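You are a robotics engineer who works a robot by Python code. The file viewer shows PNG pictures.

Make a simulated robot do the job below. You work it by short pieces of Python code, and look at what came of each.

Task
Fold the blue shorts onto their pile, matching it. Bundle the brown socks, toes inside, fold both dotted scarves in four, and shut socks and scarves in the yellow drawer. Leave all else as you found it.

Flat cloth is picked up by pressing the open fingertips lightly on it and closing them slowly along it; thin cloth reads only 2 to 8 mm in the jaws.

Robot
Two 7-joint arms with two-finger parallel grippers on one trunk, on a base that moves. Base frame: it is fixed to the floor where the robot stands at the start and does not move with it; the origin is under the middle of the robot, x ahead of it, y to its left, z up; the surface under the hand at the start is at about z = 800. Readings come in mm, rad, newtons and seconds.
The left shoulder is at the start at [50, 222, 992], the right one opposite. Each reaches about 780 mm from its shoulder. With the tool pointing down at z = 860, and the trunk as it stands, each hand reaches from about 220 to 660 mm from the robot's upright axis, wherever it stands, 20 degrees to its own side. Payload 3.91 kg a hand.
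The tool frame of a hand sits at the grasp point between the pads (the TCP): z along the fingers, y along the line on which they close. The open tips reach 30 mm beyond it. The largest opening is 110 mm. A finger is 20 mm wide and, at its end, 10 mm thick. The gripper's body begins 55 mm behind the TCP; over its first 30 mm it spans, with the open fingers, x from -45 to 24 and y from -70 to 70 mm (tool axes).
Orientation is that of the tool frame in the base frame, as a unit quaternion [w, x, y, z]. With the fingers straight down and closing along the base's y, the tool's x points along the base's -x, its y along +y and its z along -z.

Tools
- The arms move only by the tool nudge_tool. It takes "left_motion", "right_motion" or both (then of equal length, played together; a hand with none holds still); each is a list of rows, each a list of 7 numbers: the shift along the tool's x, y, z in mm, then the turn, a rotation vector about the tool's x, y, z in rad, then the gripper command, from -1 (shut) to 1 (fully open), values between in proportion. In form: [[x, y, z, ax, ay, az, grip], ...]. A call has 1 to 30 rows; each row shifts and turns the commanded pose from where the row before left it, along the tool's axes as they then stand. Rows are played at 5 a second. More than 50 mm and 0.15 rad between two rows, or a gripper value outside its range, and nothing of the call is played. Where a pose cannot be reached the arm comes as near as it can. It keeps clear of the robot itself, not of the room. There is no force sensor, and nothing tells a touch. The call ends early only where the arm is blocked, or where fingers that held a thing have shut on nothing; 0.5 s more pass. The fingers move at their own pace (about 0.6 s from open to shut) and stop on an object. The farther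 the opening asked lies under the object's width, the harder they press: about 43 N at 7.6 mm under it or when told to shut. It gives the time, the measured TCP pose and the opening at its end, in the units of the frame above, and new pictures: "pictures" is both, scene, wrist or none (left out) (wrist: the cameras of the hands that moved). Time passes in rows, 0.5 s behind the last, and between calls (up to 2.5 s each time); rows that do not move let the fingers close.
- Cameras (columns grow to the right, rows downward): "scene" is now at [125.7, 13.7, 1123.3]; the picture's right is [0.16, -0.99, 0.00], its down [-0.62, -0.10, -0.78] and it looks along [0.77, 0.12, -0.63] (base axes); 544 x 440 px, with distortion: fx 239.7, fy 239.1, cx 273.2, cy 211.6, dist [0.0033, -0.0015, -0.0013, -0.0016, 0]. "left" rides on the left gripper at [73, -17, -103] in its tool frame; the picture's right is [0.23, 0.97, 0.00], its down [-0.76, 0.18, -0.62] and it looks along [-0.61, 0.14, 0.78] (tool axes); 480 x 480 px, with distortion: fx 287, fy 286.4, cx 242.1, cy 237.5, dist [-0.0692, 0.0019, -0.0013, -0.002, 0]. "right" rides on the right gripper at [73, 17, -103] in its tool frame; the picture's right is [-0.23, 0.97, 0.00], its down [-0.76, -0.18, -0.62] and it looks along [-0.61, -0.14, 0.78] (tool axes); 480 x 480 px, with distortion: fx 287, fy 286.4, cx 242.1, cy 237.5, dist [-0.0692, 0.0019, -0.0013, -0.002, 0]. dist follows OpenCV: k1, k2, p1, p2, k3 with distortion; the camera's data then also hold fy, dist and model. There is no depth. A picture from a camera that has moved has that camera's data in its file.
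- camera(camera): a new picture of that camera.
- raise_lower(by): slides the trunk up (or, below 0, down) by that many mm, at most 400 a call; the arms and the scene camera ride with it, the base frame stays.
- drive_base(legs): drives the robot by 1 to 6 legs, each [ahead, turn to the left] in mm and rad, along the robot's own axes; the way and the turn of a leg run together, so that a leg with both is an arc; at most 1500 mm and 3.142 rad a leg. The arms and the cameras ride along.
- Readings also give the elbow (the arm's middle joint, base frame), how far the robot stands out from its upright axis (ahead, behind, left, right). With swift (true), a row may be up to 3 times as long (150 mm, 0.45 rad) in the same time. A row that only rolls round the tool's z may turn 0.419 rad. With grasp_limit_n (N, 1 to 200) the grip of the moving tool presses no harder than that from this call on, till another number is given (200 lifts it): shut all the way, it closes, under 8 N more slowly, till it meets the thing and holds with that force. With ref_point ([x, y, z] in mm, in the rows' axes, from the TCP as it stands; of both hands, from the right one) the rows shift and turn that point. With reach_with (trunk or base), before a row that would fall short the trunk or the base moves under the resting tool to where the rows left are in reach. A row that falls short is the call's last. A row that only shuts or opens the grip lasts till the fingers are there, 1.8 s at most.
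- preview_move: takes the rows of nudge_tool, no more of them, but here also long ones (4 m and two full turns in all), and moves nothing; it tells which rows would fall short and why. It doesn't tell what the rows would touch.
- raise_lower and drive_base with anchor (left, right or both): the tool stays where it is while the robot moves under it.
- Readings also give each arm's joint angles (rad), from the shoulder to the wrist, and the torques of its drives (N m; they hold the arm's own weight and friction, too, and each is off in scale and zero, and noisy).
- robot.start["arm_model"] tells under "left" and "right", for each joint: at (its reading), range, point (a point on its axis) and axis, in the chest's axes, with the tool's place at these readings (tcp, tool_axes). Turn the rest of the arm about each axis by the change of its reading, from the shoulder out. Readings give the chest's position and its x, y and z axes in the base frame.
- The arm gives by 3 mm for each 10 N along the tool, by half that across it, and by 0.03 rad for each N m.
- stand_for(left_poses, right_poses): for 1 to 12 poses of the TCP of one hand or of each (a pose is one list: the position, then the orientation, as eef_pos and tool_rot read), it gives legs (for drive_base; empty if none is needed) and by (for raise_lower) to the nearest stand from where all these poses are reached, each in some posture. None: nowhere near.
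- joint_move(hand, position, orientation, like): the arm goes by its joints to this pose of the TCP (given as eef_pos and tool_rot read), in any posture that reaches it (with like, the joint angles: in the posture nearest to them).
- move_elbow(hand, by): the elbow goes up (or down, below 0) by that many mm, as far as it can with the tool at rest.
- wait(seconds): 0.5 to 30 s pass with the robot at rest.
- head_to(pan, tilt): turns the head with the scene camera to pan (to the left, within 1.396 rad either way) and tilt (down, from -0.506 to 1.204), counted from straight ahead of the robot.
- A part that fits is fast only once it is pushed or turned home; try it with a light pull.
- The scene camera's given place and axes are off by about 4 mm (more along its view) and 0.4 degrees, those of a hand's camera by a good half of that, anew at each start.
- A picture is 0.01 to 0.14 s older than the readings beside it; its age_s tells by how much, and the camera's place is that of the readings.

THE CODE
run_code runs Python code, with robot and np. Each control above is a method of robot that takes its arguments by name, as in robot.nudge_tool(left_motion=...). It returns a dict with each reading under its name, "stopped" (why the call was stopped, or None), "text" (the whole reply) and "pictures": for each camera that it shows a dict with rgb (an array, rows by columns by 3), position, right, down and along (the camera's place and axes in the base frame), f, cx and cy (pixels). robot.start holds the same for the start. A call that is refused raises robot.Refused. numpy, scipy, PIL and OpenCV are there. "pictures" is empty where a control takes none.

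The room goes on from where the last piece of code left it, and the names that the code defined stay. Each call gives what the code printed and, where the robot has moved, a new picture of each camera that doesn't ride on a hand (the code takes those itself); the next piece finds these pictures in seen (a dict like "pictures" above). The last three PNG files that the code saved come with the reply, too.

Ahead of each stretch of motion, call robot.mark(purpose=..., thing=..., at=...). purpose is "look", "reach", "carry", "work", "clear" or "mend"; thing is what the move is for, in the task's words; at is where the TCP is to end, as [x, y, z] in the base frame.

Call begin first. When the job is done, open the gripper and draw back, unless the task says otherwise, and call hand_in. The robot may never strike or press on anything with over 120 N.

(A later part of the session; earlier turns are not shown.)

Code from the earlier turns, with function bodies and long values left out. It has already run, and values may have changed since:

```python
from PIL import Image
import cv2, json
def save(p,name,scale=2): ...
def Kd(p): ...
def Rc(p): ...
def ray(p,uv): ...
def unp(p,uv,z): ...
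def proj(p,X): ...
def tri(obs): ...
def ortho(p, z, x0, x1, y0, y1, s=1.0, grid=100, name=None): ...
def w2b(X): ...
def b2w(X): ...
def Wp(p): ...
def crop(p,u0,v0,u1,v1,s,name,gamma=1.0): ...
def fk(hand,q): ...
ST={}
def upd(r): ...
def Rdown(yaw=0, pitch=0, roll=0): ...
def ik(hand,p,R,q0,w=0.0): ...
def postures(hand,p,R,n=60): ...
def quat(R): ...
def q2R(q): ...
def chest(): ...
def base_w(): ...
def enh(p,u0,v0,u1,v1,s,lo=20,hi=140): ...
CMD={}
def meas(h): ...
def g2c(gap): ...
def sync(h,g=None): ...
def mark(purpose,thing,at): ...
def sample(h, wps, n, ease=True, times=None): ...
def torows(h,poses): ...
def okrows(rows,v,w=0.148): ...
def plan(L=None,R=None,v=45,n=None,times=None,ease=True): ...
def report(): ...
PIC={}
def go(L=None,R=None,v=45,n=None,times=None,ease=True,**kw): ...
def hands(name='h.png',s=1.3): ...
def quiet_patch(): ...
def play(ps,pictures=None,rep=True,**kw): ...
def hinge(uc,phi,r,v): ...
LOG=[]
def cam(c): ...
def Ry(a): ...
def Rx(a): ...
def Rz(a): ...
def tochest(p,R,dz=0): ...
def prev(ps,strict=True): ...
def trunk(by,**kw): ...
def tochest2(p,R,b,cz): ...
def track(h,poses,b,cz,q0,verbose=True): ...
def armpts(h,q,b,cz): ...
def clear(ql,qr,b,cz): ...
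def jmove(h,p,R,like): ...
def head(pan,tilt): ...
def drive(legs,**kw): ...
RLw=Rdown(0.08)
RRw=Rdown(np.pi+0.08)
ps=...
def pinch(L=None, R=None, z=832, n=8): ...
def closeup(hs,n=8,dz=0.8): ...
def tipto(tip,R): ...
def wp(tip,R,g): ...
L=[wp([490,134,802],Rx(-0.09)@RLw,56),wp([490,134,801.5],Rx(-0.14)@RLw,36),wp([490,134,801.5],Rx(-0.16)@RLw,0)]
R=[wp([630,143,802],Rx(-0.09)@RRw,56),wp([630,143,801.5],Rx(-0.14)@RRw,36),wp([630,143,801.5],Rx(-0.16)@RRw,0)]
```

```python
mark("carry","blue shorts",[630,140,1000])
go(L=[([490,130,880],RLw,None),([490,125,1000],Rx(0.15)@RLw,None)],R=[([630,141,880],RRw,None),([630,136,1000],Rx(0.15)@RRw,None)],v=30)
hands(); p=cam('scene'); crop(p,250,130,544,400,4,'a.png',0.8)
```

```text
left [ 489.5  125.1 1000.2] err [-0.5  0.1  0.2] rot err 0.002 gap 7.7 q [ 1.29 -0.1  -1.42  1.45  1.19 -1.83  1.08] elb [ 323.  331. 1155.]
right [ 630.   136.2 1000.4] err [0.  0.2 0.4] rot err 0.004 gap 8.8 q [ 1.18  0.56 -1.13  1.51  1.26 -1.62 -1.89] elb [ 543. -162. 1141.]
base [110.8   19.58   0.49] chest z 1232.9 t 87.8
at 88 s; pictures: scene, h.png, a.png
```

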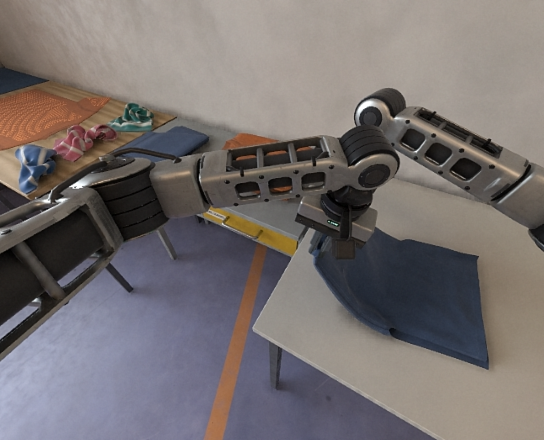

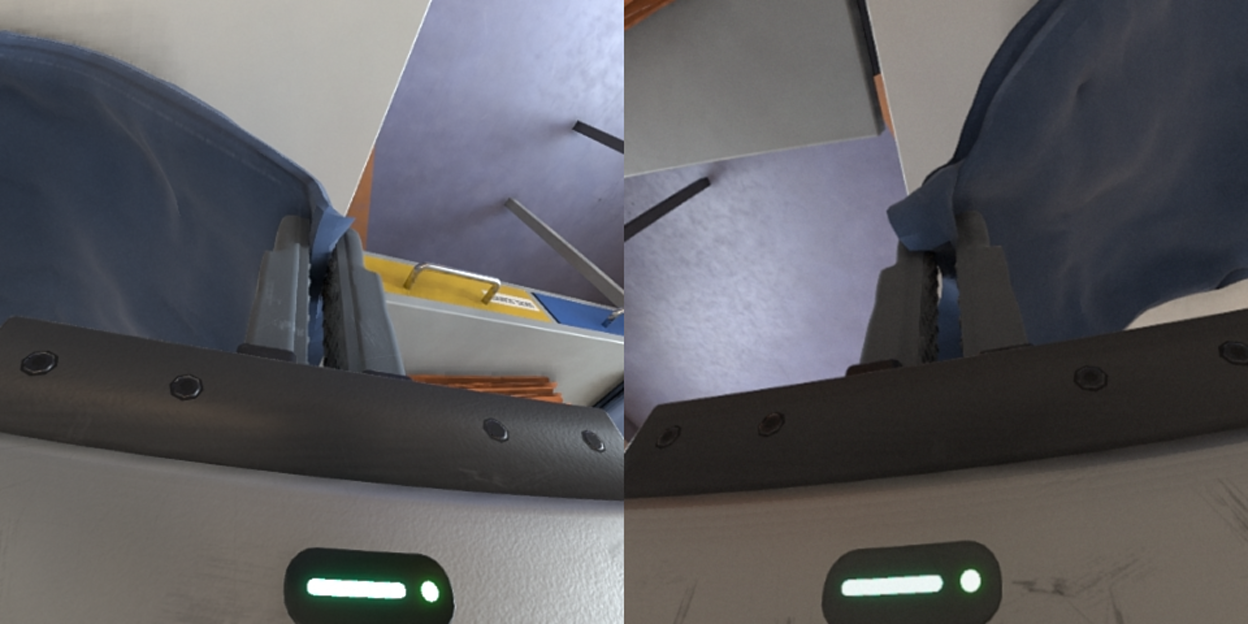

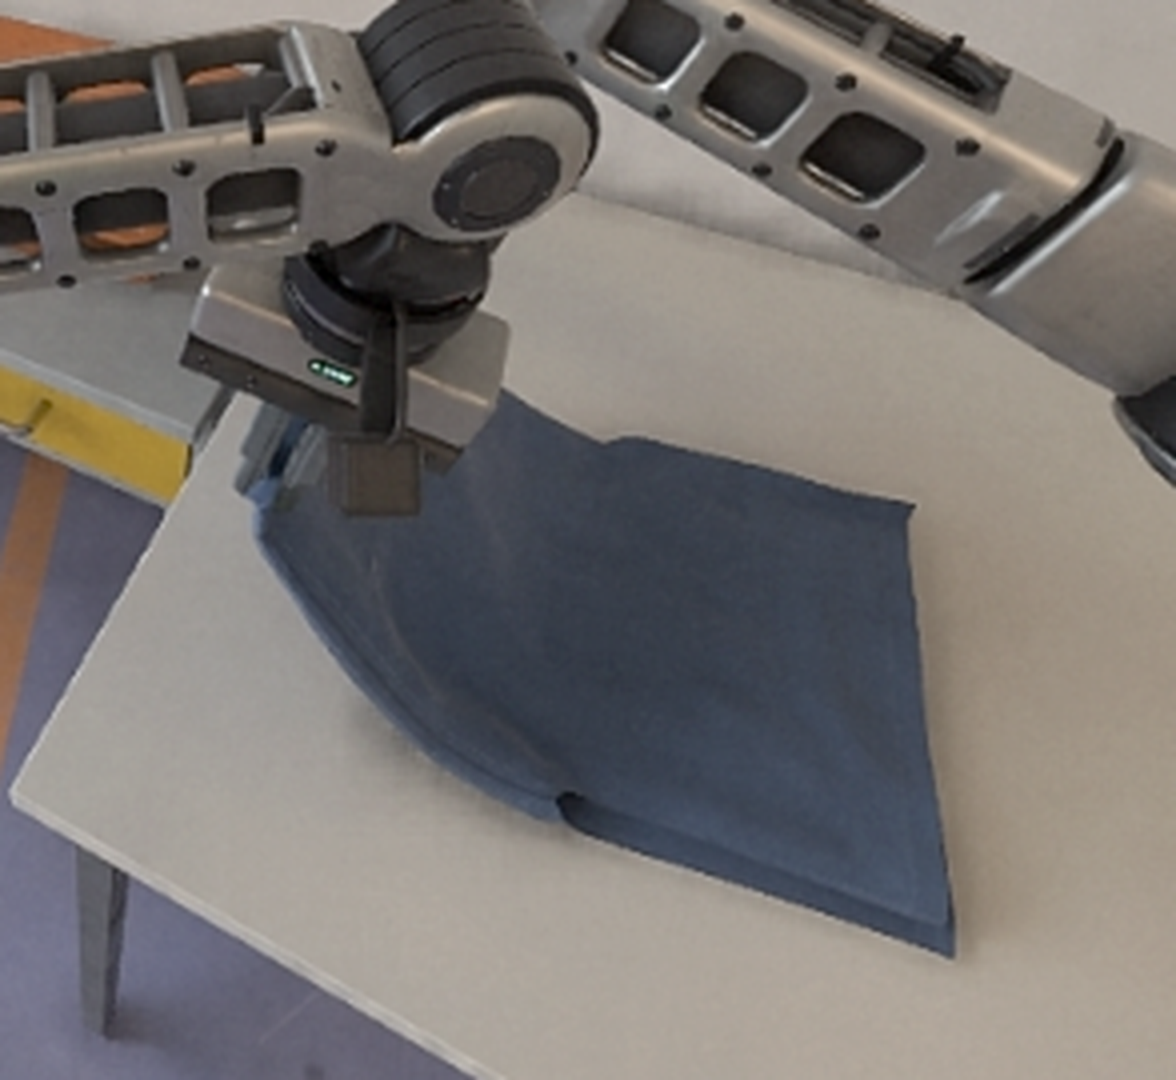

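```python
def pair(mid,yaw,tilt,lean,d=140.4):
    # rigid pair of finger tips along u (left near, right far); tilt: fingers toward +v; lean: far end up
    G=Rz(yaw)@Ry(-lean); e=G@np.array([1,0,0.]); mid=np.array(mid,float)
    Rl=G@Rx(tilt)@Rdown(0); Rr=G@Rx(tilt)@Rdown(np.pi)
    return (tipto(mid-e*d/2,Rl),Rl,None),(tipto(mid+e*d/2,Rr),Rr,None)
def pairs(lst):
    a=[pair(*x) for x in lst]; return dict(L=[x[0] for x in a],R=[x[1] for x in a])
W=pairs([([550,140,1120],0.08,0.35,0.06),([520,200,1280],0.05,0.55,0.14)])
mark("carry","blue shorts",W['R'][-1][0])
ps=plan(**W,v=32); prev(ps); play(ps)
hands(); p=cam('scene'); save(p,'a.png')
```

```text
13 rows: every row is in reach
left [ 447.2  181.7 1295. ] err [-0.6  1.  -0.5] rot err 0.003 gap 5.2 q [ 2.49 -0.08 -1.81  1.43  2.08 -1.83  0.9 ] elb [ 229.  290. 1466.]
right [ 587.   187.9 1315.7] err [0.3 0.3 0.6] rot err 0.004 gap 8.8 q [ 1.68  0.43 -0.85  1.48  1.51 -1.78 -1.69] elb [ 553. -119. 1275.]
base [110.89  19.6    0.49] chest z 1232.8 t 90.9
at 92 s; pictures: scene, h.png, a.png
```

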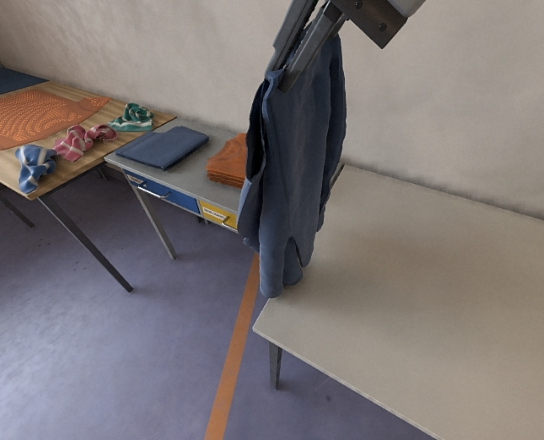

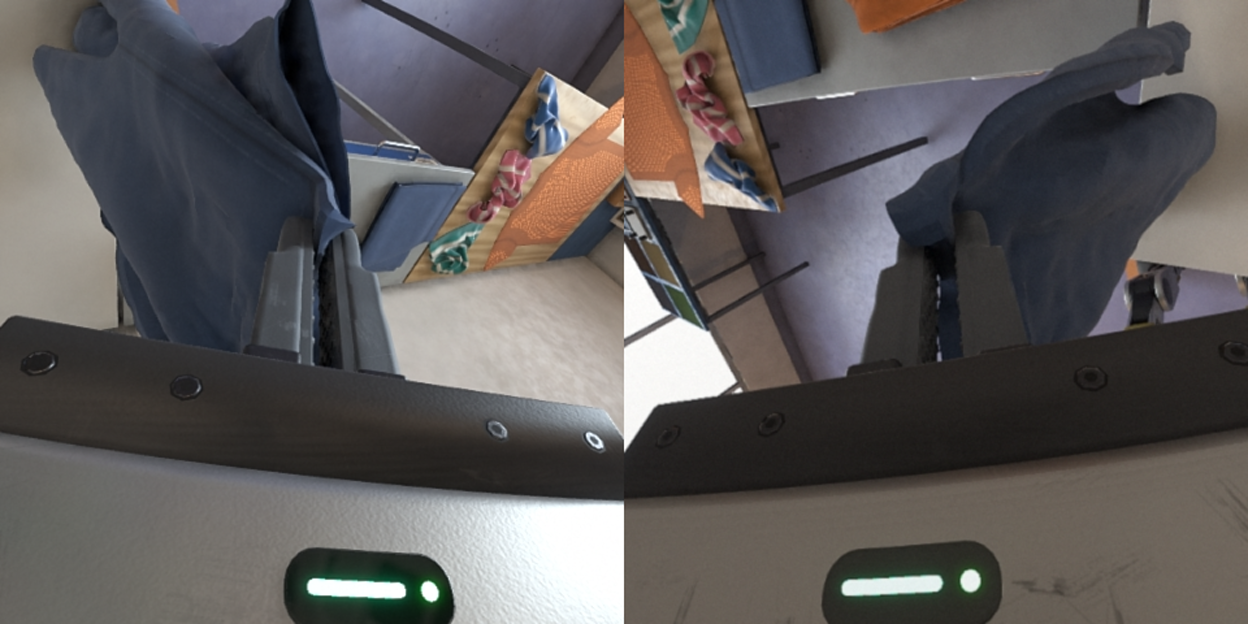

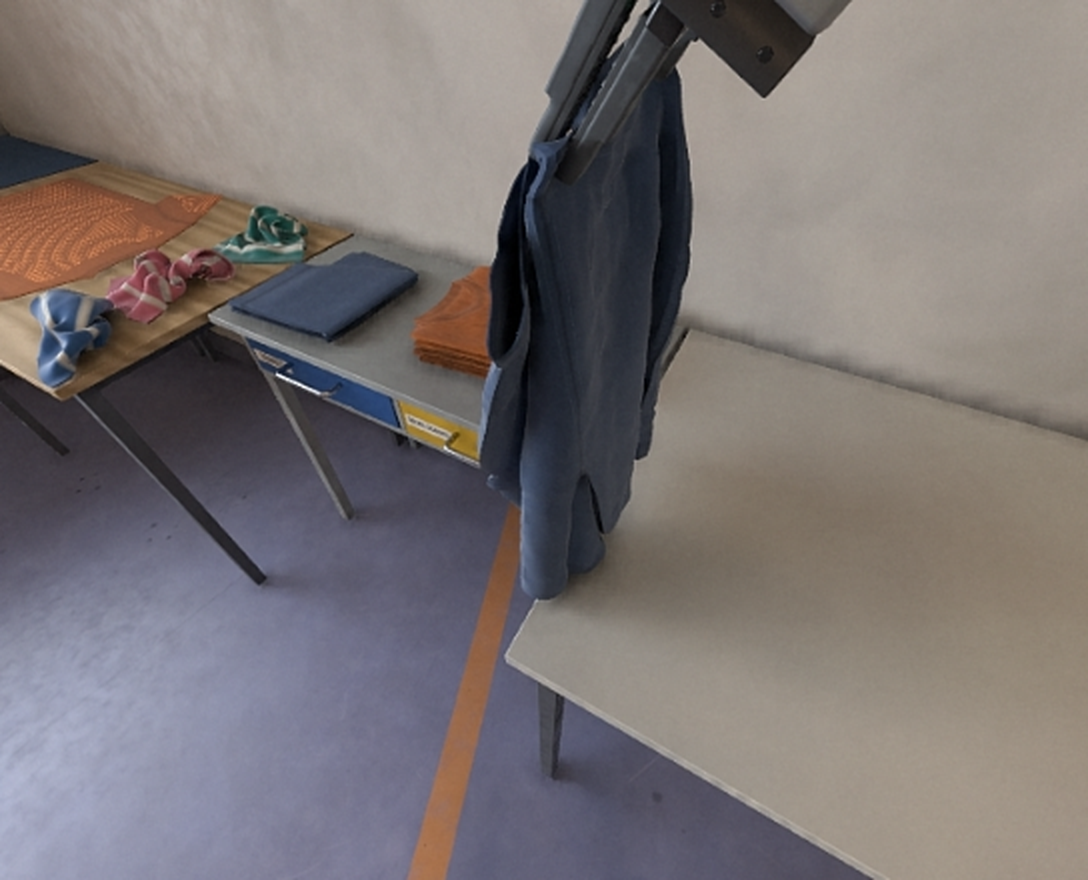

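```python
im1=ortho(PIC['right'],830,300,850,-50,450,1.2,grid=100)
im2=ortho(PIC['left'],830,300,850,-50,450,1.2,grid=100)
g=lambda a:(255*(a/255.)**0.65).astype(np.uint8)
Image.fromarray(g(np.hstack([im1,im2]))).save('a.png')
crop(PIC['scene'],220,20,370,320,4,'b.png',0.6)
Image.fromarray(g(cv2.resize(np.hstack([PIC['left']['rgb'][:280,:320],PIC['right']['rgb'][:280,160:]]),None,fx=2.2,fy=2.2,interpolation=cv2.INTER_CUBIC))).save('c.png')
```

```text
at 92 s; pictures: a.png, b.png, c.png
```

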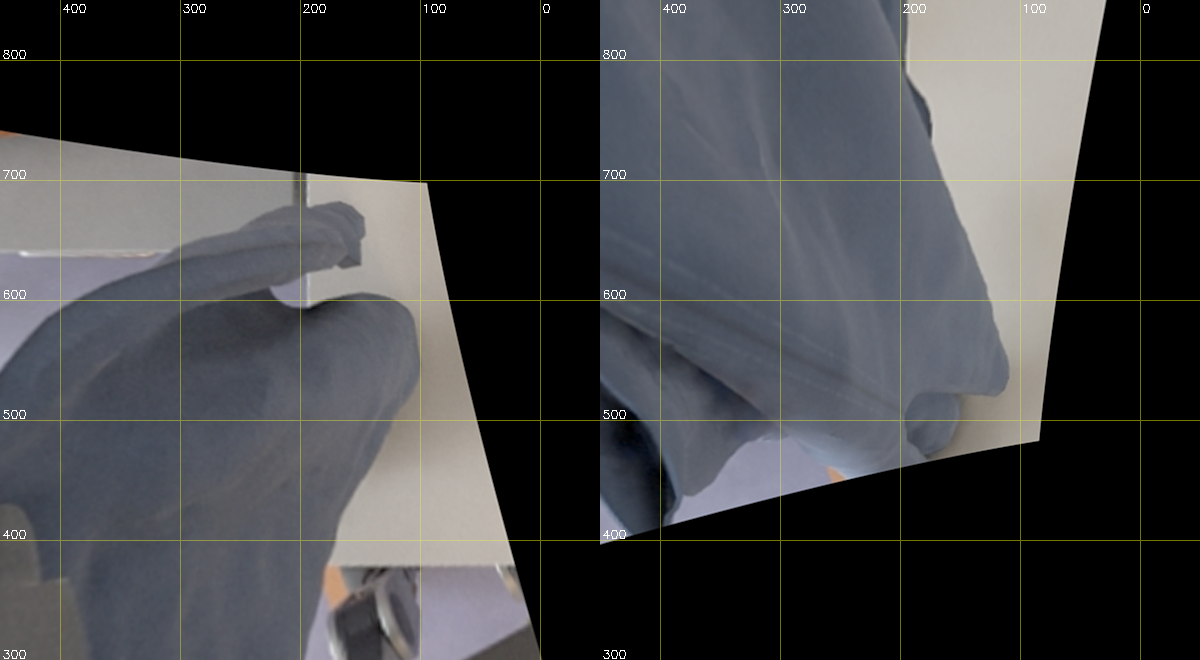

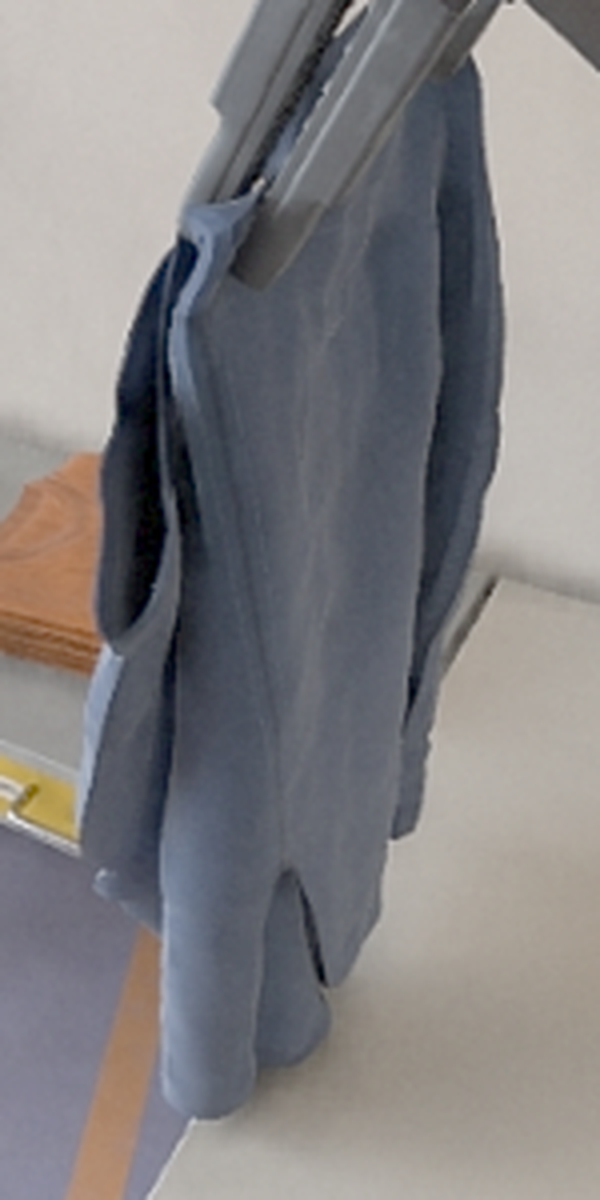

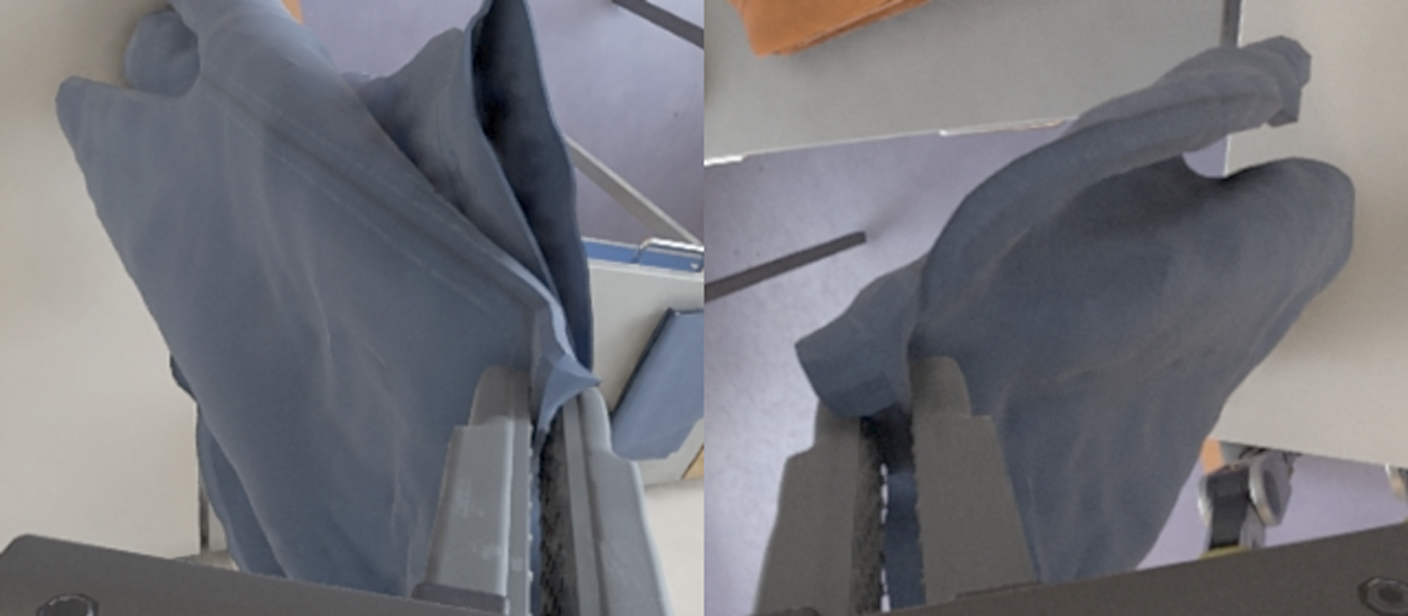

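```python
def stretch(a,lo,hi): return np.clip((a.astype(np.float32)-lo)/(hi-lo)*255,0,255).astype(np.uint8)
ims=[stretch(ortho(p,820,600,1020,720,1120,1.5,grid=0),30,150) for p in (PIC['left'],PIC['scene'])]
Image.fromarray(np.hstack(ims)).save('a.png')
Image.fromarray(np.hstack([enh(PIC['left'],270,125,370,220,7,40,160),enh(PIC['right'],60,0,160,95,7,20,110)])).save('b.png')
Image.fromarray(enh(PIC['scene'],105,115,220,180,10,30,130)).save('c.png')
```

```text
at 92 s; pictures: a.png, b.png, c.png
```

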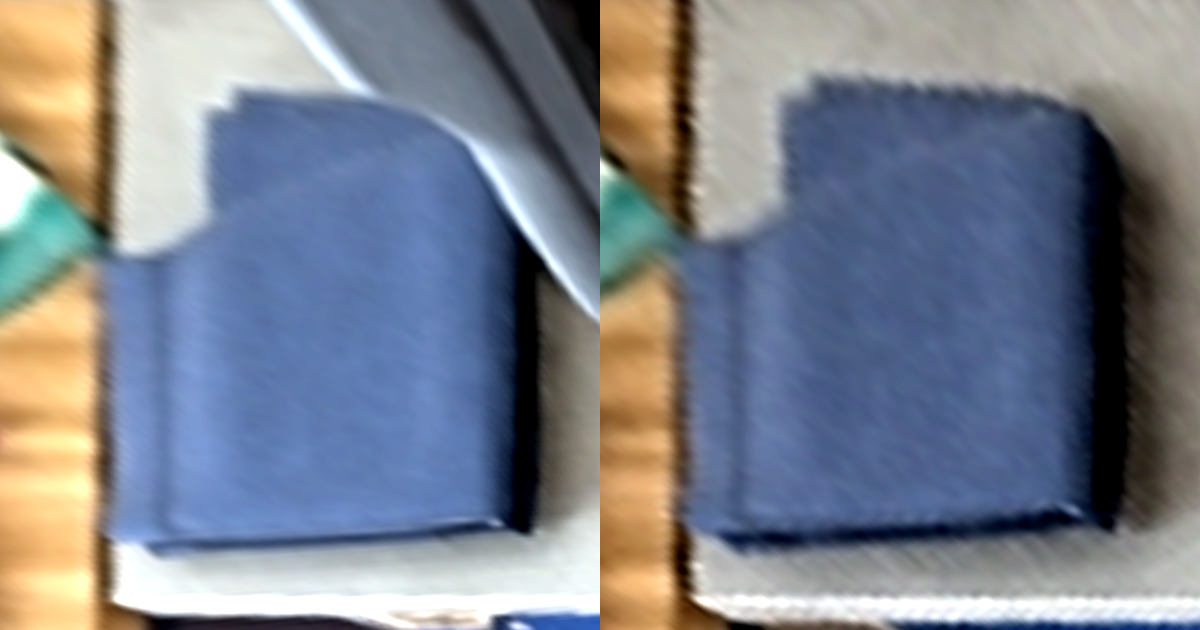

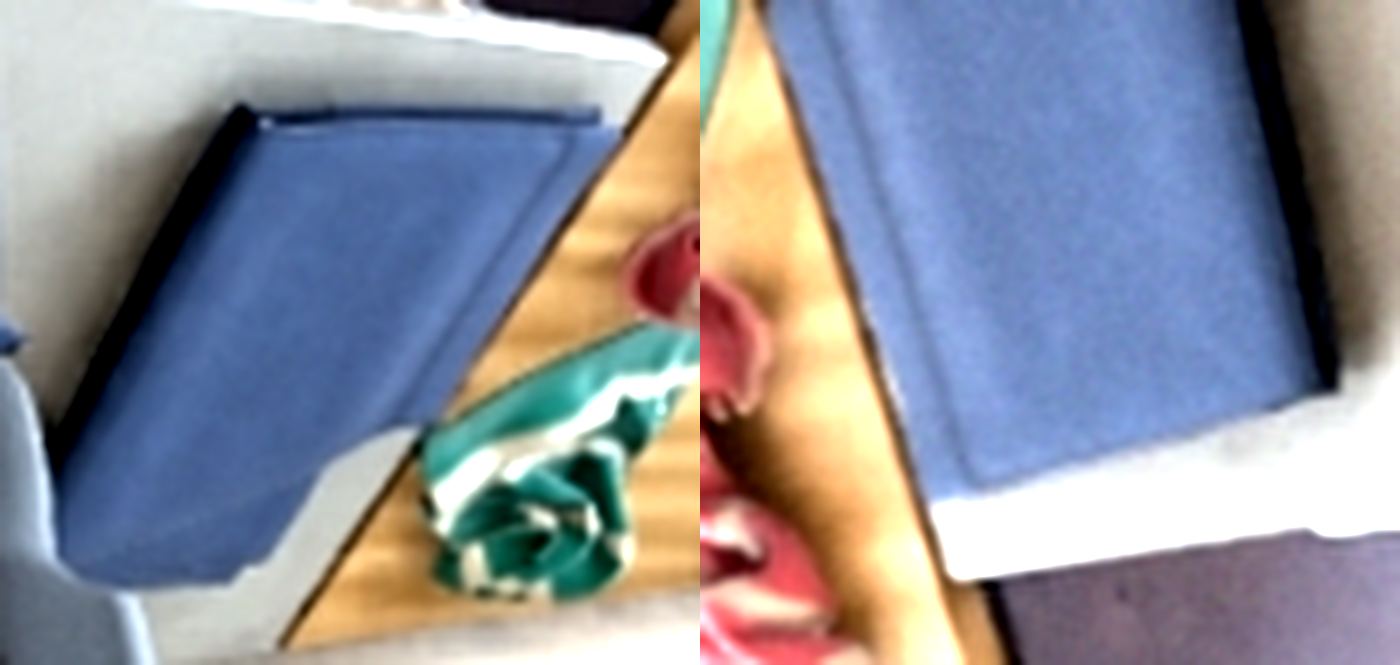

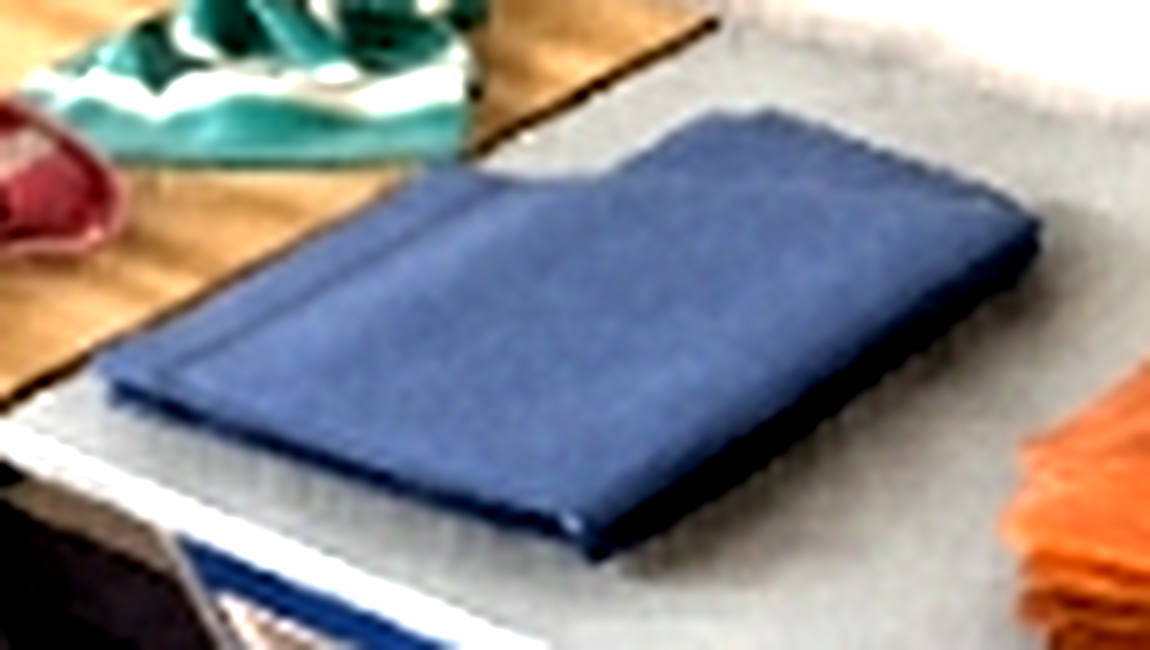

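```python
def simpair(lst,bs,cz=1232,ql=None,qr=None):
    ql=ST['left_joint angles'] if ql is None else ql; qr=ST['right_joint angles'] if qr is None else qr
    for x,b in zip(lst,bs):
        l,r=pair(*x)
        ql=track('left',[l[:2]],b,cz,ql)[0]; qr=track('right',[r[:2]],b,cz,qr)[0]
        print('   clear',round(clear(ql,qr,b,cz)))
    return ql,qr
b0=list(base_w()); b1=[140,-270,0.3]; b2=[140,-270,0.8]
simpair([([510,200,1335],0.05,0.6,0.1),([560,-330,1335],-0.3,0.45,0.1),([555,-300,1230],-0.25,0.3,0.05),([555,-160,1100],-0.1,0.2,0),([555,-160,1100],-0.1,0.2,0),([560,0,960],0,0.1,0),([560,110,830],0,0.1,0)],[b0,b1,b1,b1,b2,b2,b2]);
```

```text
left [ 439.  179. 1353.] [ 2.57 -0.12 -1.8   1.26  2.11 -1.99  0.75] m 0.02 e 0.0 0.00 elb [ 218.  267. 1477.] wr [ 428.   71. 1509.]
right [ 578.  186. 1367.] [ 1.78  0.38 -0.81  1.35  1.56 -1.82 -1.69] m 0.18 e 0.0 0.00 elb [ 546. -109. 1304.] wr [ 568.   79. 1523.]
   clear 44
left [ 487. -321. 1355.] [ 2.55 -0.38 -1.57  0.96  2.13 -1.9   0.73] m 0.02 e 6.6 0.12 elb [ 303. -122. 1455.] wr [ 430. -372. 1526.]
right [ 620. -362. 1369.] [ 1.91  0.81 -0.93  1.54  1.79 -1.99 -1.66] m 0.02 e 0.0 0.00 elb [ 506. -602. 1315.] wr [ 580. -436. 1539.]
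   clear 56
left [ 483. -291. 1255.] [ 2.37 -0.28 -1.67  1.26  2.18 -1.74  0.93] m 0.12 e 0.0 0.00 elb [ 339.  -81. 1433.] wr [ 461. -343. 1436.]
right [ 619. -326. 1262.] [ 1.71  0.8  -1.03  1.72  1.75 -1.89 -1.61] m 0.12 e 0.0 0.00 elb [ 519. -597. 1273.] wr [ 597. -378. 1443.]
   clear 44
left [ 485. -159. 1129.] [ 2.18  0.13 -1.91  1.78  2.04 -1.43  1.08] m 0.53 e 0.0 0.00 elb [ 353.   50. 1396.] wr [ 481. -197. 1316.]
right [ 624. -173. 1129.] [ 1.54  0.4  -1.25  1.5   1.53 -1.68 -1.65] m 0.33 e 0.0 0.00 elb [ 552. -477. 1229.] wr [ 620. -211. 1316.]
   clear 44
left [ 485. -159. 1129.] [ 2.06 -0.38 -1.7   1.32  1.94 -1.53  0.74] m 0.02 e 0.1 0.00 elb [ 275.    2. 1355.] wr [ 481. -196. 1316.]
right [ 624. -173. 1129.] [ 1.48  1.19 -1.17  2.01  1.65 -1.67 -1.42] m 0.33 e 0.0 0.00 elb [ 616. -486. 1229.] wr [ 621. -210. 1316.]
   clear 45
left [490.  -3. 990.] [ 1.75 -0.07 -1.98  1.36  1.76 -1.26  0.57] m 0.33 e 0.0 0.00 elb [ 248.  102. 1276.] wr [ 490.  -22. 1179.]
right [630.  -3. 990.] [ 1.35  0.59 -1.4   1.4   1.38 -1.49 -1.55] m 0.52 e 0.0 0.00 elb [ 617. -310. 1178.] wr [ 630.  -22. 1179.]
   clear 44
left [490. 107. 860.] [ 1.45 -0.02 -2.11  0.98  1.67 -1.08  0.24] m 0.38 e 0.0 0.00 elb [ 237.  115. 1186.] wr [ 490.   88. 1049.]
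right [630. 107. 860.] [ 1.23 -0.11 -1.42  0.19  1.36 -1.17 -2.04] m 0.15 e 0.9 0.02 elb [ 490. -153. 1137.] wr [ 628.   85. 1049.]
   clear 30
at 92 s; pictures: none, as the robot has not moved
```

```python
W=pairs([([510,200,1325],0.05,0.55,0.06)])
mark("mend","blue shorts",[620,-330,1350])
ps=plan(**W,v=25); prev(ps); play(ps,rep=False)
drive([[0,1.05],[-305,0],[0,-1.1]])
p=PIC['scene']; save(p,'a.png'); hands()
```

```text
4 rows: left hand would fall short: row 4 (row 4: the arm would meet the robot's body; short by 4.0 mm and 0.0 rad; no clear posture reaches the last pose from here; it does with the tool turned by [-0.262, 0.035, -0.017] rad about the base axes; with reach_with the robot looks for a place from which the rows are in reach)
Traceback (most recent call last):
  File "code39", line 4, in <module>
    ps=plan(**W,v=25); prev(ps); play(ps,rep=False)
                       ~~~~^^^^
  File "code25", line 13, in prev
    if strict and not ok: raise Exception('preview short')
                          ^^^^^^^^^^^^^^^^^^^^^^^^^^^^^^^^
Exception: preview short
at 92 s; pictures: scene
```

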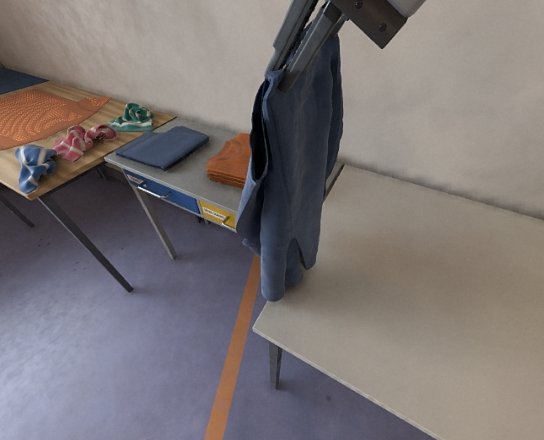

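```python
for x in [([515,210,1320],0.0,0.35,0.06),([520,210,1320],-0.05,0.4,0.12),([520,230,1325],-0.1,0.4,0.1),([540,210,1315],-0.1,0.3,0.1)]:
    print(x); prev(plan(**pairs([x]),v=25),strict=False)
```

```text
([515, 210, 1320], 0.0, 0.35, 0.06)
4 rows: every row is in reach
([520, 210, 1320], -0.05, 0.4, 0.12)
3 rows: every row is in reach
([520, 230, 1325], -0.1, 0.4, 0.1)
5 rows: every row is in reach
([540, 210, 1315], -0.1, 0.3, 0.1)
4 rows: every row is in reach
at 95 s; pictures: scene
```

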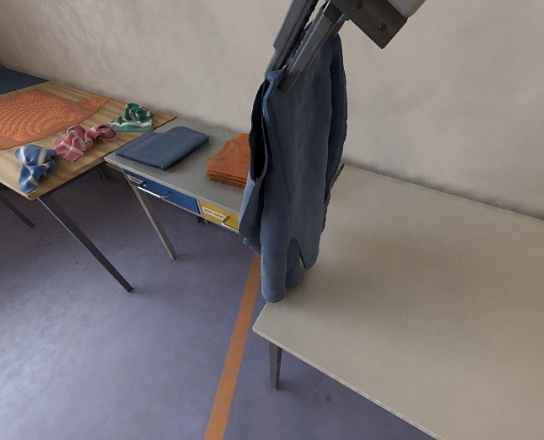

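```python
mark("mend","blue shorts",[620,-330,1350])
ps=plan(**pairs([([515,210,1320],0.0,0.35,0.06)]),v=25); play(ps,rep=False)
drive([[0,1.05],[-305,0],[0,-1.15]])
p=PIC['scene']; save(p,'a.png'); hands()
```

```text
left [ 448.3 -138.8 1343.7] err [0. 0. 0.] rot err 0.000 gap 5.2 q [ 2.52  0.03 -1.79  1.29  2.21 -1.87  0.67] elb [ 229.   -3. 1471.]
right [ 587.7 -152.6 1352.6] err [0. 0. 0.] rot err 0.000 gap 3.8 q [ 1.96  0.29 -1.11  1.11  1.69 -1.88 -1.71] elb [ 504. -432. 1351.]
base [ 101.7  -282.07    0.4 ] chest z 1232.2 t 104.2
at 105 s; pictures: scene, a.png, h.png
```

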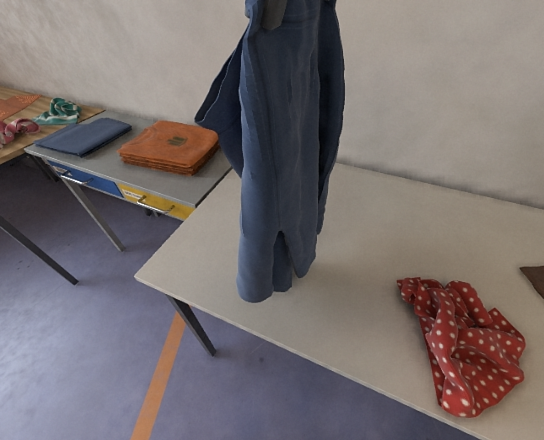

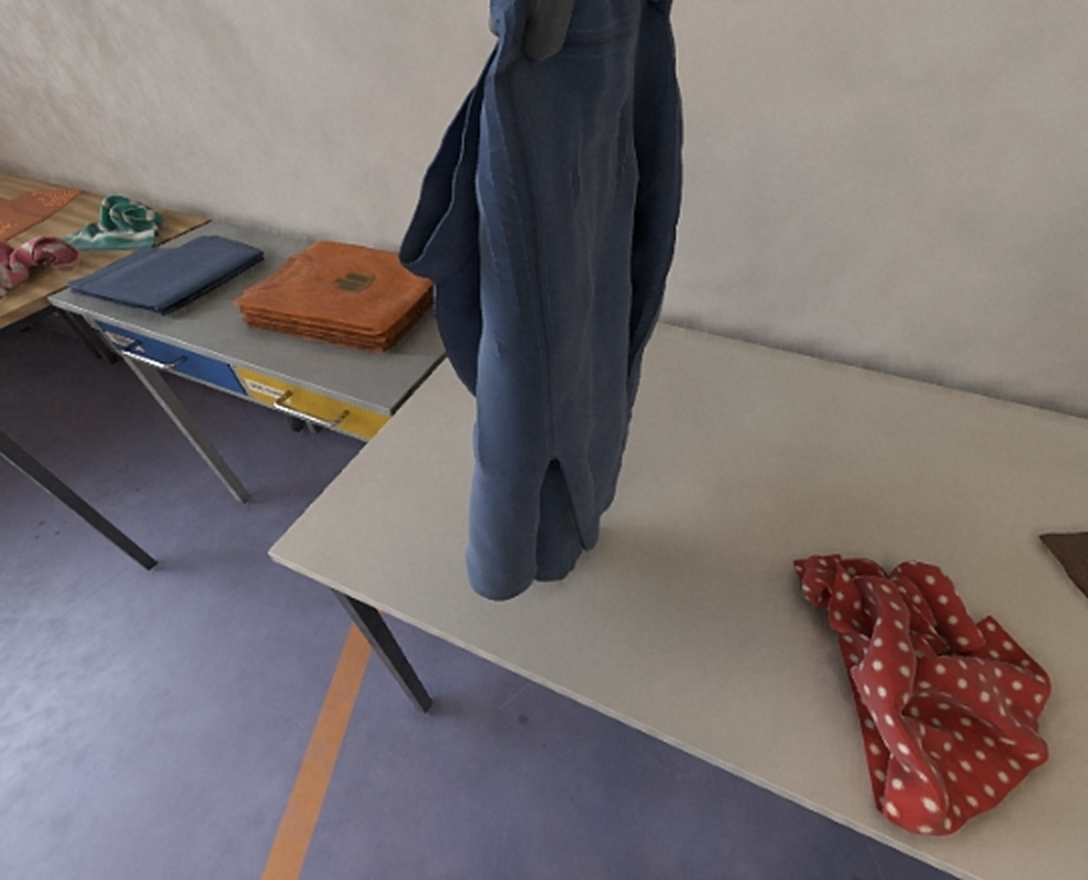

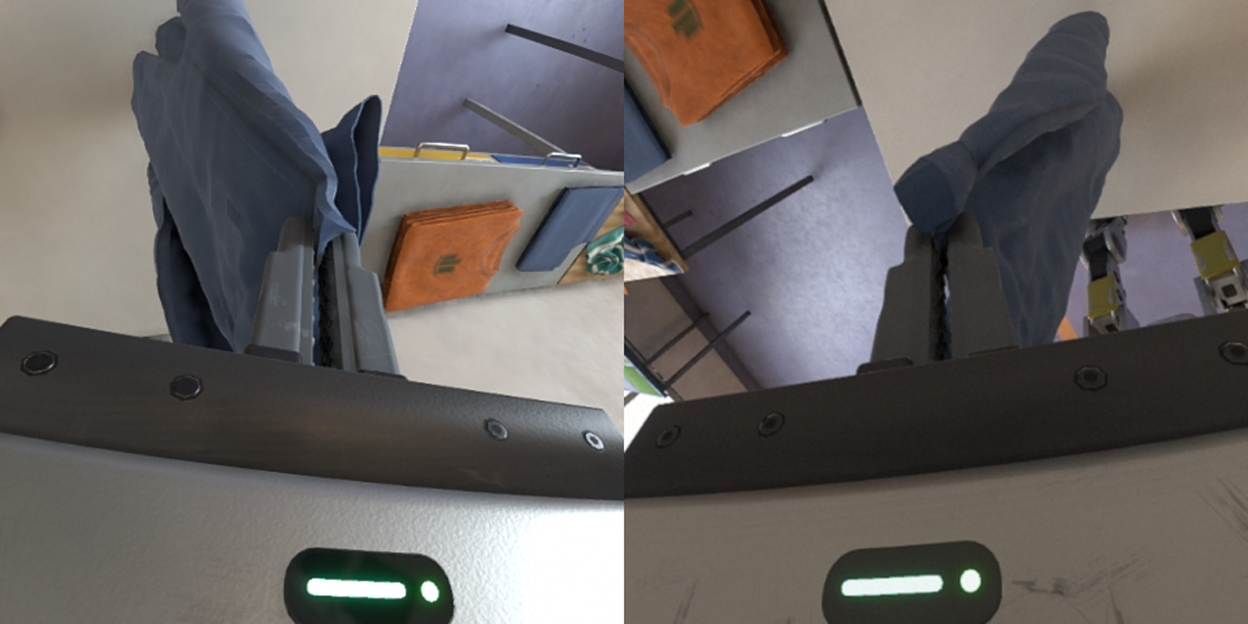

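```python
def arc(b,leg):
    d,a=leg; m=b[2]+a/2; c=d*(np.sinc(a/2/np.pi)); return [b[0]+c*np.cos(m),b[1]+c*np.sin(m),b[2]+a]
def ride(x,b,b2):
    p=np.array(x[0],float); q=Rz(b2[2]-b[2])@(p-[b[0],b[1],0])+[b2[0],b2[1],0]; return (list(q.round()),round(x[1]+b2[2]-b[2],2),x[2],x[3])
b0=list(base_w()); x0=([520,-136,1320],-0.1,0.35,0.06)
b1=arc(b0,[0,-0.38]); x1=ride(x0,b0,b1); print(b1,x1)
x2=([560,-210,1150],-0.3,0.2,0.0)
b2=arc(b1,[40,0.26]); x3=ride(x2,b1,b2); print(b2,x3)
x4=([560,-75,1005],-0.15,0.1,0)
b3=arc(b2,[50,0.42]); x5=ride(x4,b2,b3); print(b3,x5)
x5=([560,-75,1005],-0.15,0.1,0)
x6=([560,130,825],0,0.25,0)
simpair([x1,x2,x3,x4,x5,x6],[b1,b1,b2,b2,b3,b3]);
```

```text
[np.float64(101.70140204850428), np.float64(-282.06882993583054), np.float64(0.019000000000000017)] ([np.float64(544.0), np.float64(-302.0), np.float64(1320.0)], np.float64(-0.48), 0.35, 0.06)
[np.float64(141.1468787029964), np.float64(-276.1475696213106), np.float64(0.279)] ([np.float64(566.0), np.float64(-89.0), np.float64(1150.0)], np.float64(-0.04), 0.2, 0.0)
[np.float64(184.963315365008), np.float64(-252.83265403294132), np.float64(0.6990000000000001)] ([np.float64(485.0), np.float64(102.0), np.float64(1005.0)], np.float64(0.27), 0.1, 0)
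left [ 476. -278. 1344.] [ 2.52  0.02 -1.78  1.3   2.22 -1.87  0.67] m 0.14 e 0.0 0.00 elb [ 324.  -69. 1472.] wr [ 436. -331. 1522.]
right [ 600. -343. 1352.] [ 1.96  0.31 -1.11  1.14  1.69 -1.89 -1.69] m 0.12 e 0.0 0.00 elb [ 421. -572. 1350.] wr [ 560. -396. 1531.]
   clear 44
left [ 491. -195. 1179.] [ 2.31  0.34 -1.98  1.79  2.11 -1.5   0.92] m 0.51 e 0.0 0.00 elb [ 363.   28. 1419.] wr [ 480. -231. 1366.]
right [ 625. -236. 1179.] [ 1.7   0.05 -1.28  1.02  1.58 -1.7  -1.82] m 0.31 e 0.0 0.00 elb [ 451. -493. 1276.] wr [ 614. -273. 1366.]
   clear 41
left [ 496.  -92. 1179.] [ 2.31  0.34 -1.98  1.79  2.11 -1.5   0.92] m 0.51 e 0.0 0.00 elb [ 315.   90. 1419.] wr [ 494. -130. 1366.]
right [ 636.  -98. 1179.] [ 1.7   0.05 -1.28  1.02  1.58 -1.7  -1.83] m 0.31 e 0.0 0.00 elb [ 533. -390. 1276.] wr [ 634. -135. 1366.]
   clear 41
left [ 490.  -67. 1035.] [ 2.05  0.44 -2.15  1.95  1.81 -1.17  0.91] m 0.41 e 0.0 0.00 elb [ 339.  126. 1350.] wr [ 487.  -86. 1224.]
right [ 629.  -88. 1035.] [ 1.48  0.01 -1.44  1.05  1.44 -1.54 -1.69] m 0.42 e 0.0 0.00 elb [ 532. -379. 1208.] wr [ 626. -107. 1224.]
   clear 44
left [ 490.  -67. 1035.] [ 1.97 -0.02 -1.97  1.74  1.85 -1.2   0.78] m 0.38 e 0.0 0.00 elb [ 308.  108. 1340.] wr [ 487.  -86. 1224.]
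right [ 629.  -88. 1035.] [ 1.42  0.77 -1.4   1.85  1.45 -1.57 -1.23] m 0.44 e 0.0 0.00 elb [ 663. -392. 1200.] wr [ 626. -107. 1224.]
   clear 44
left [490. 123. 854.] [ 1.62  0.13 -2.35  1.42  1.51 -0.95  0.66] m 0.21 e 0.0 0.00 elb [ 293.  159. 1232.] wr [ 490.   75. 1038.]
right [630. 123. 854.] [ 1.18 -0.03 -1.5   0.62  1.32 -1.06 -1.78] m 0.37 e 0.1 0.00 elb [ 559. -192. 1120.] wr [ 630.   75. 1038.]
   clear 43
at 105 s; pictures: none, as the robot has not moved
```

```python
mark("mend","blue shorts",[630,-90,1035])
drive([[0,-0.38]])
ps=plan(**pairs([([552,-270,1250],-0.4,0.28,0.02),([560,-205,1160],-0.3,0.2,0.0)]),v=30); prev(ps); play(ps,rep=False)
save(cam('scene'),'a.png')
drive([[40,0.26]])
save(PIC['scene'],'b.png'); hands()
```

```text
left [ 478.2 -278.4 1343.9] err [0. 0. 0.] rot err 0.000 gap 5.2 q [ 2.52  0.03 -1.79  1.29  2.21 -1.87  0.67] elb [ 324.  -71. 1471.]
right [ 602.5 -342.7 1352.6] err [0. 0. 0.] rot err 0.000 gap 3.8 q [ 1.96  0.29 -1.11  1.11  1.69 -1.88 -1.71] elb [ 420. -571. 1351.]
base [ 103.1  -284.55    0.02] chest z 1232.2 t 107.0
9 rows: every row is in reach
left [ 492.7  -86.9 1189.1] err [0. 0. 0.] rot err 0.000 gap 5.2 q [ 2.31  0.38 -1.96  1.79  2.1  -1.54  0.91] elb [ 309.   95. 1417.]
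right [ 632.6  -93.4 1189.2] err [0. 0. 0.] rot err 0.000 gap 3.8 q [ 1.74  0.01 -1.31  0.96  1.61 -1.69 -1.84] elb [ 525. -385. 1287.]
base [ 135.63 -282.16    0.28] chest z 1232.9 t 111.8
at 112 s; pictures: scene, a.png, b.png, h.png
```

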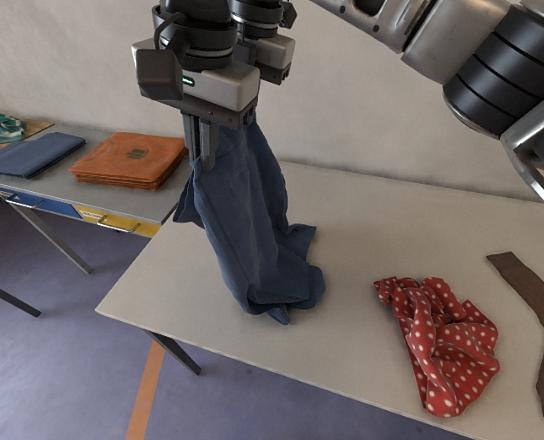

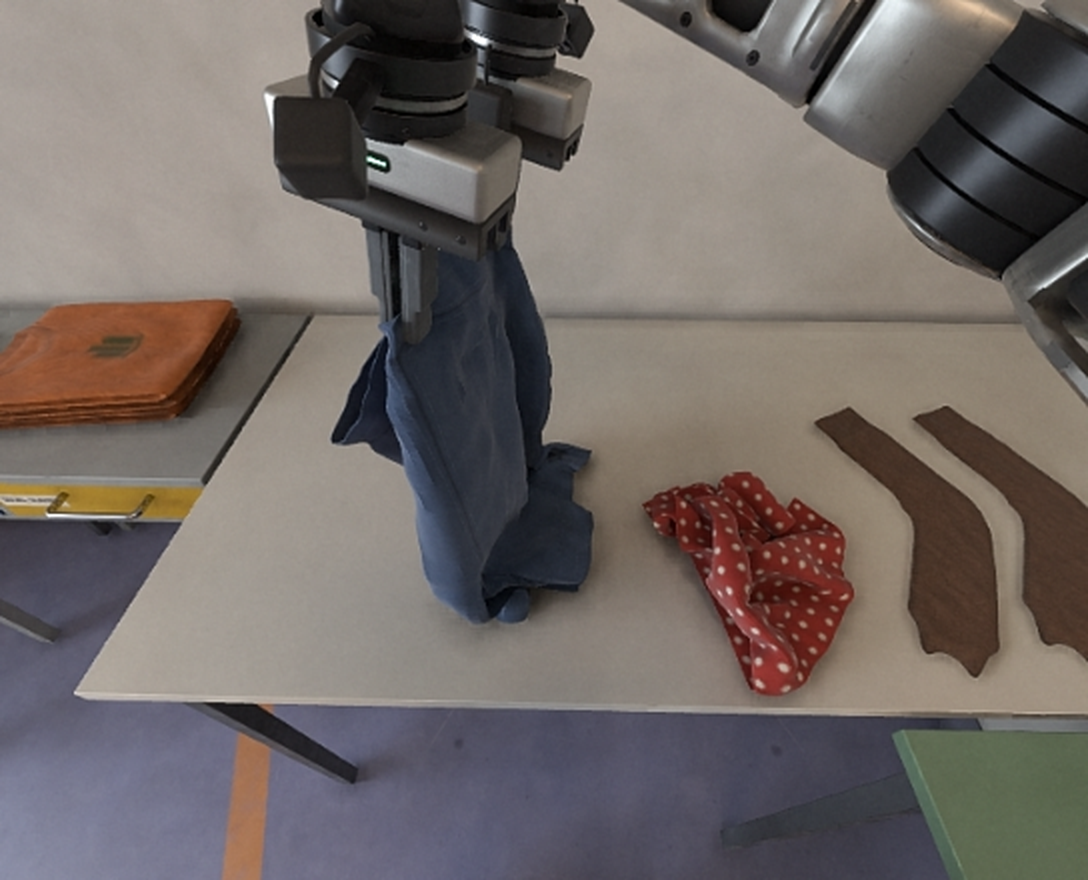

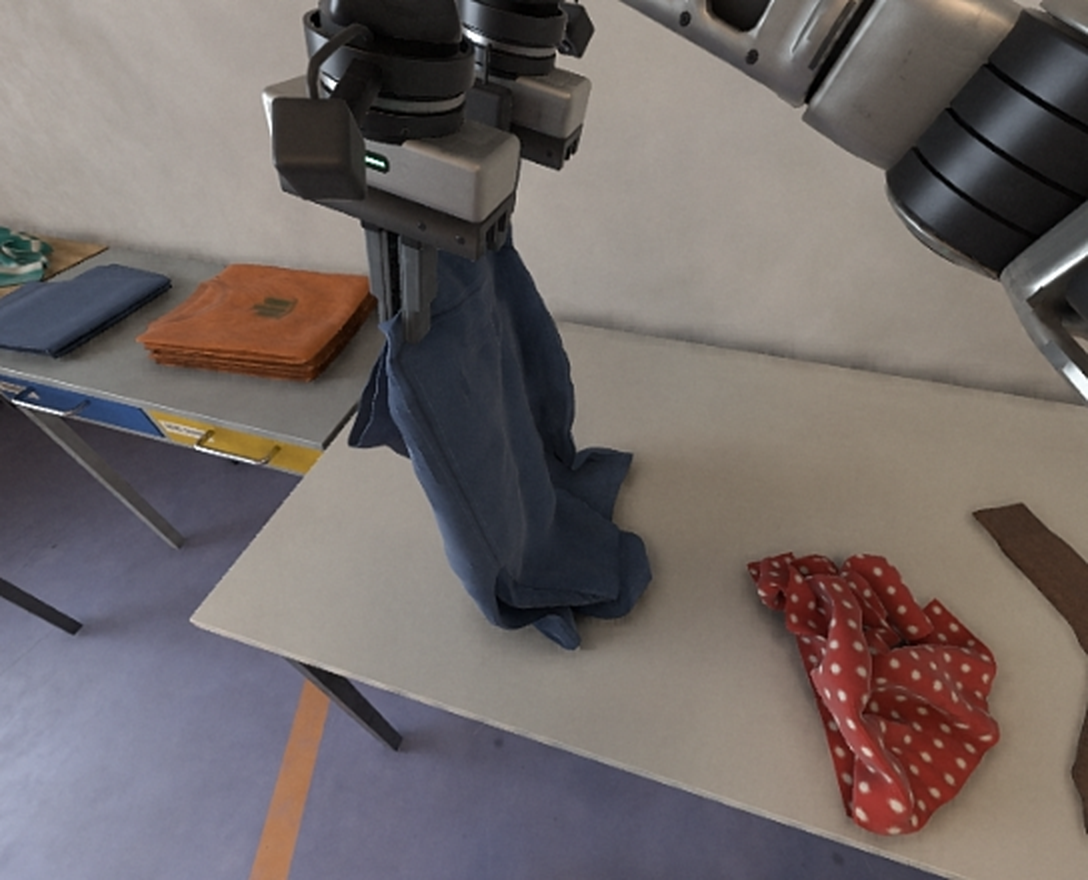

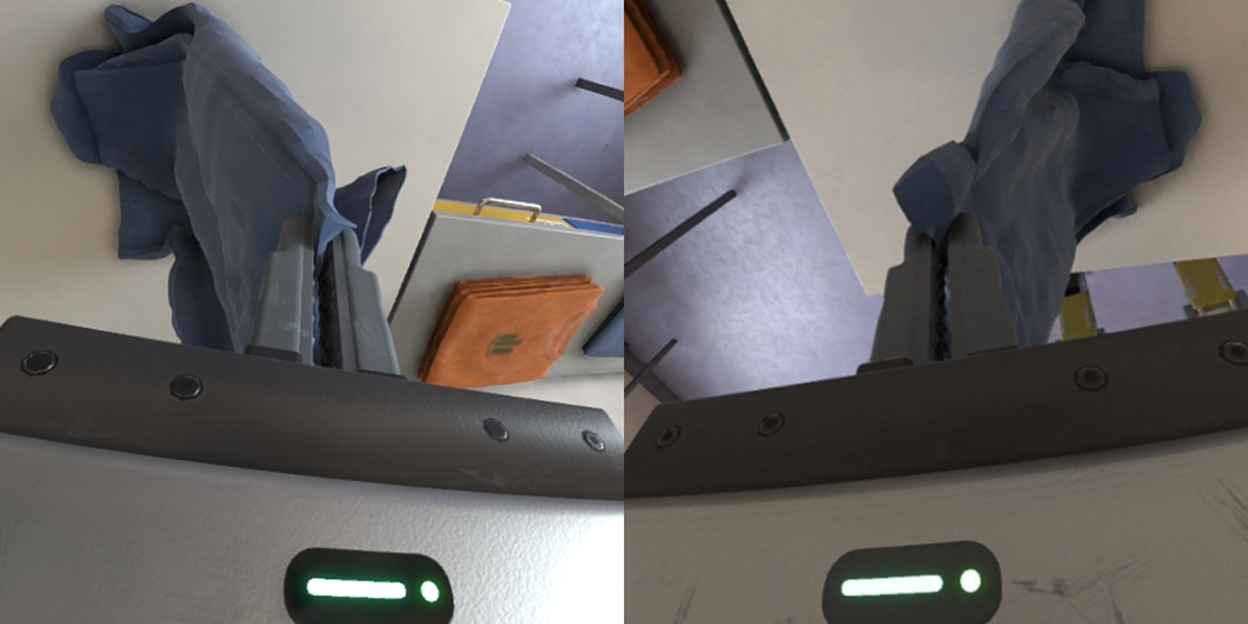

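```python
ps=plan(**pairs([([515,-60,1000],-0.12,0.1,0.0)]),v=30); prev(ps); play(ps,rep=False)
drive([[45,0.40]],anchor='both')
save(PIC['scene'],'b.png'); hands()
```

```text
8 rows: every row is in reach
["stopped in leg 1: the robot was blocked (the scanner: something stands in the base's way); the commanded pose is now the measured one"] stopped in leg 1: the robot was blocked (the scanner: something stands in the base's way); the commanded pose is now the measured one
left [ 444.8  -55.6 1029.8] err [0. 0. 0.] rot err 0.000 gap 5.2 q [ 2.02  0.33 -2.08  2.04  1.76 -1.17  0.97] elb [ 299.  140. 1349.]
right [ 584.7  -72.  1029.9] err [0. 0. 0.] rot err 0.000 gap 3.8 q [ 1.46  0.32 -1.47  1.54  1.44 -1.54 -1.33] elb [ 597. -379. 1203.]
base [ 161.04 -274.53    0.48] chest z 1233.0 t 120.0
at 120 s; pictures: scene, b.png, h.png
```

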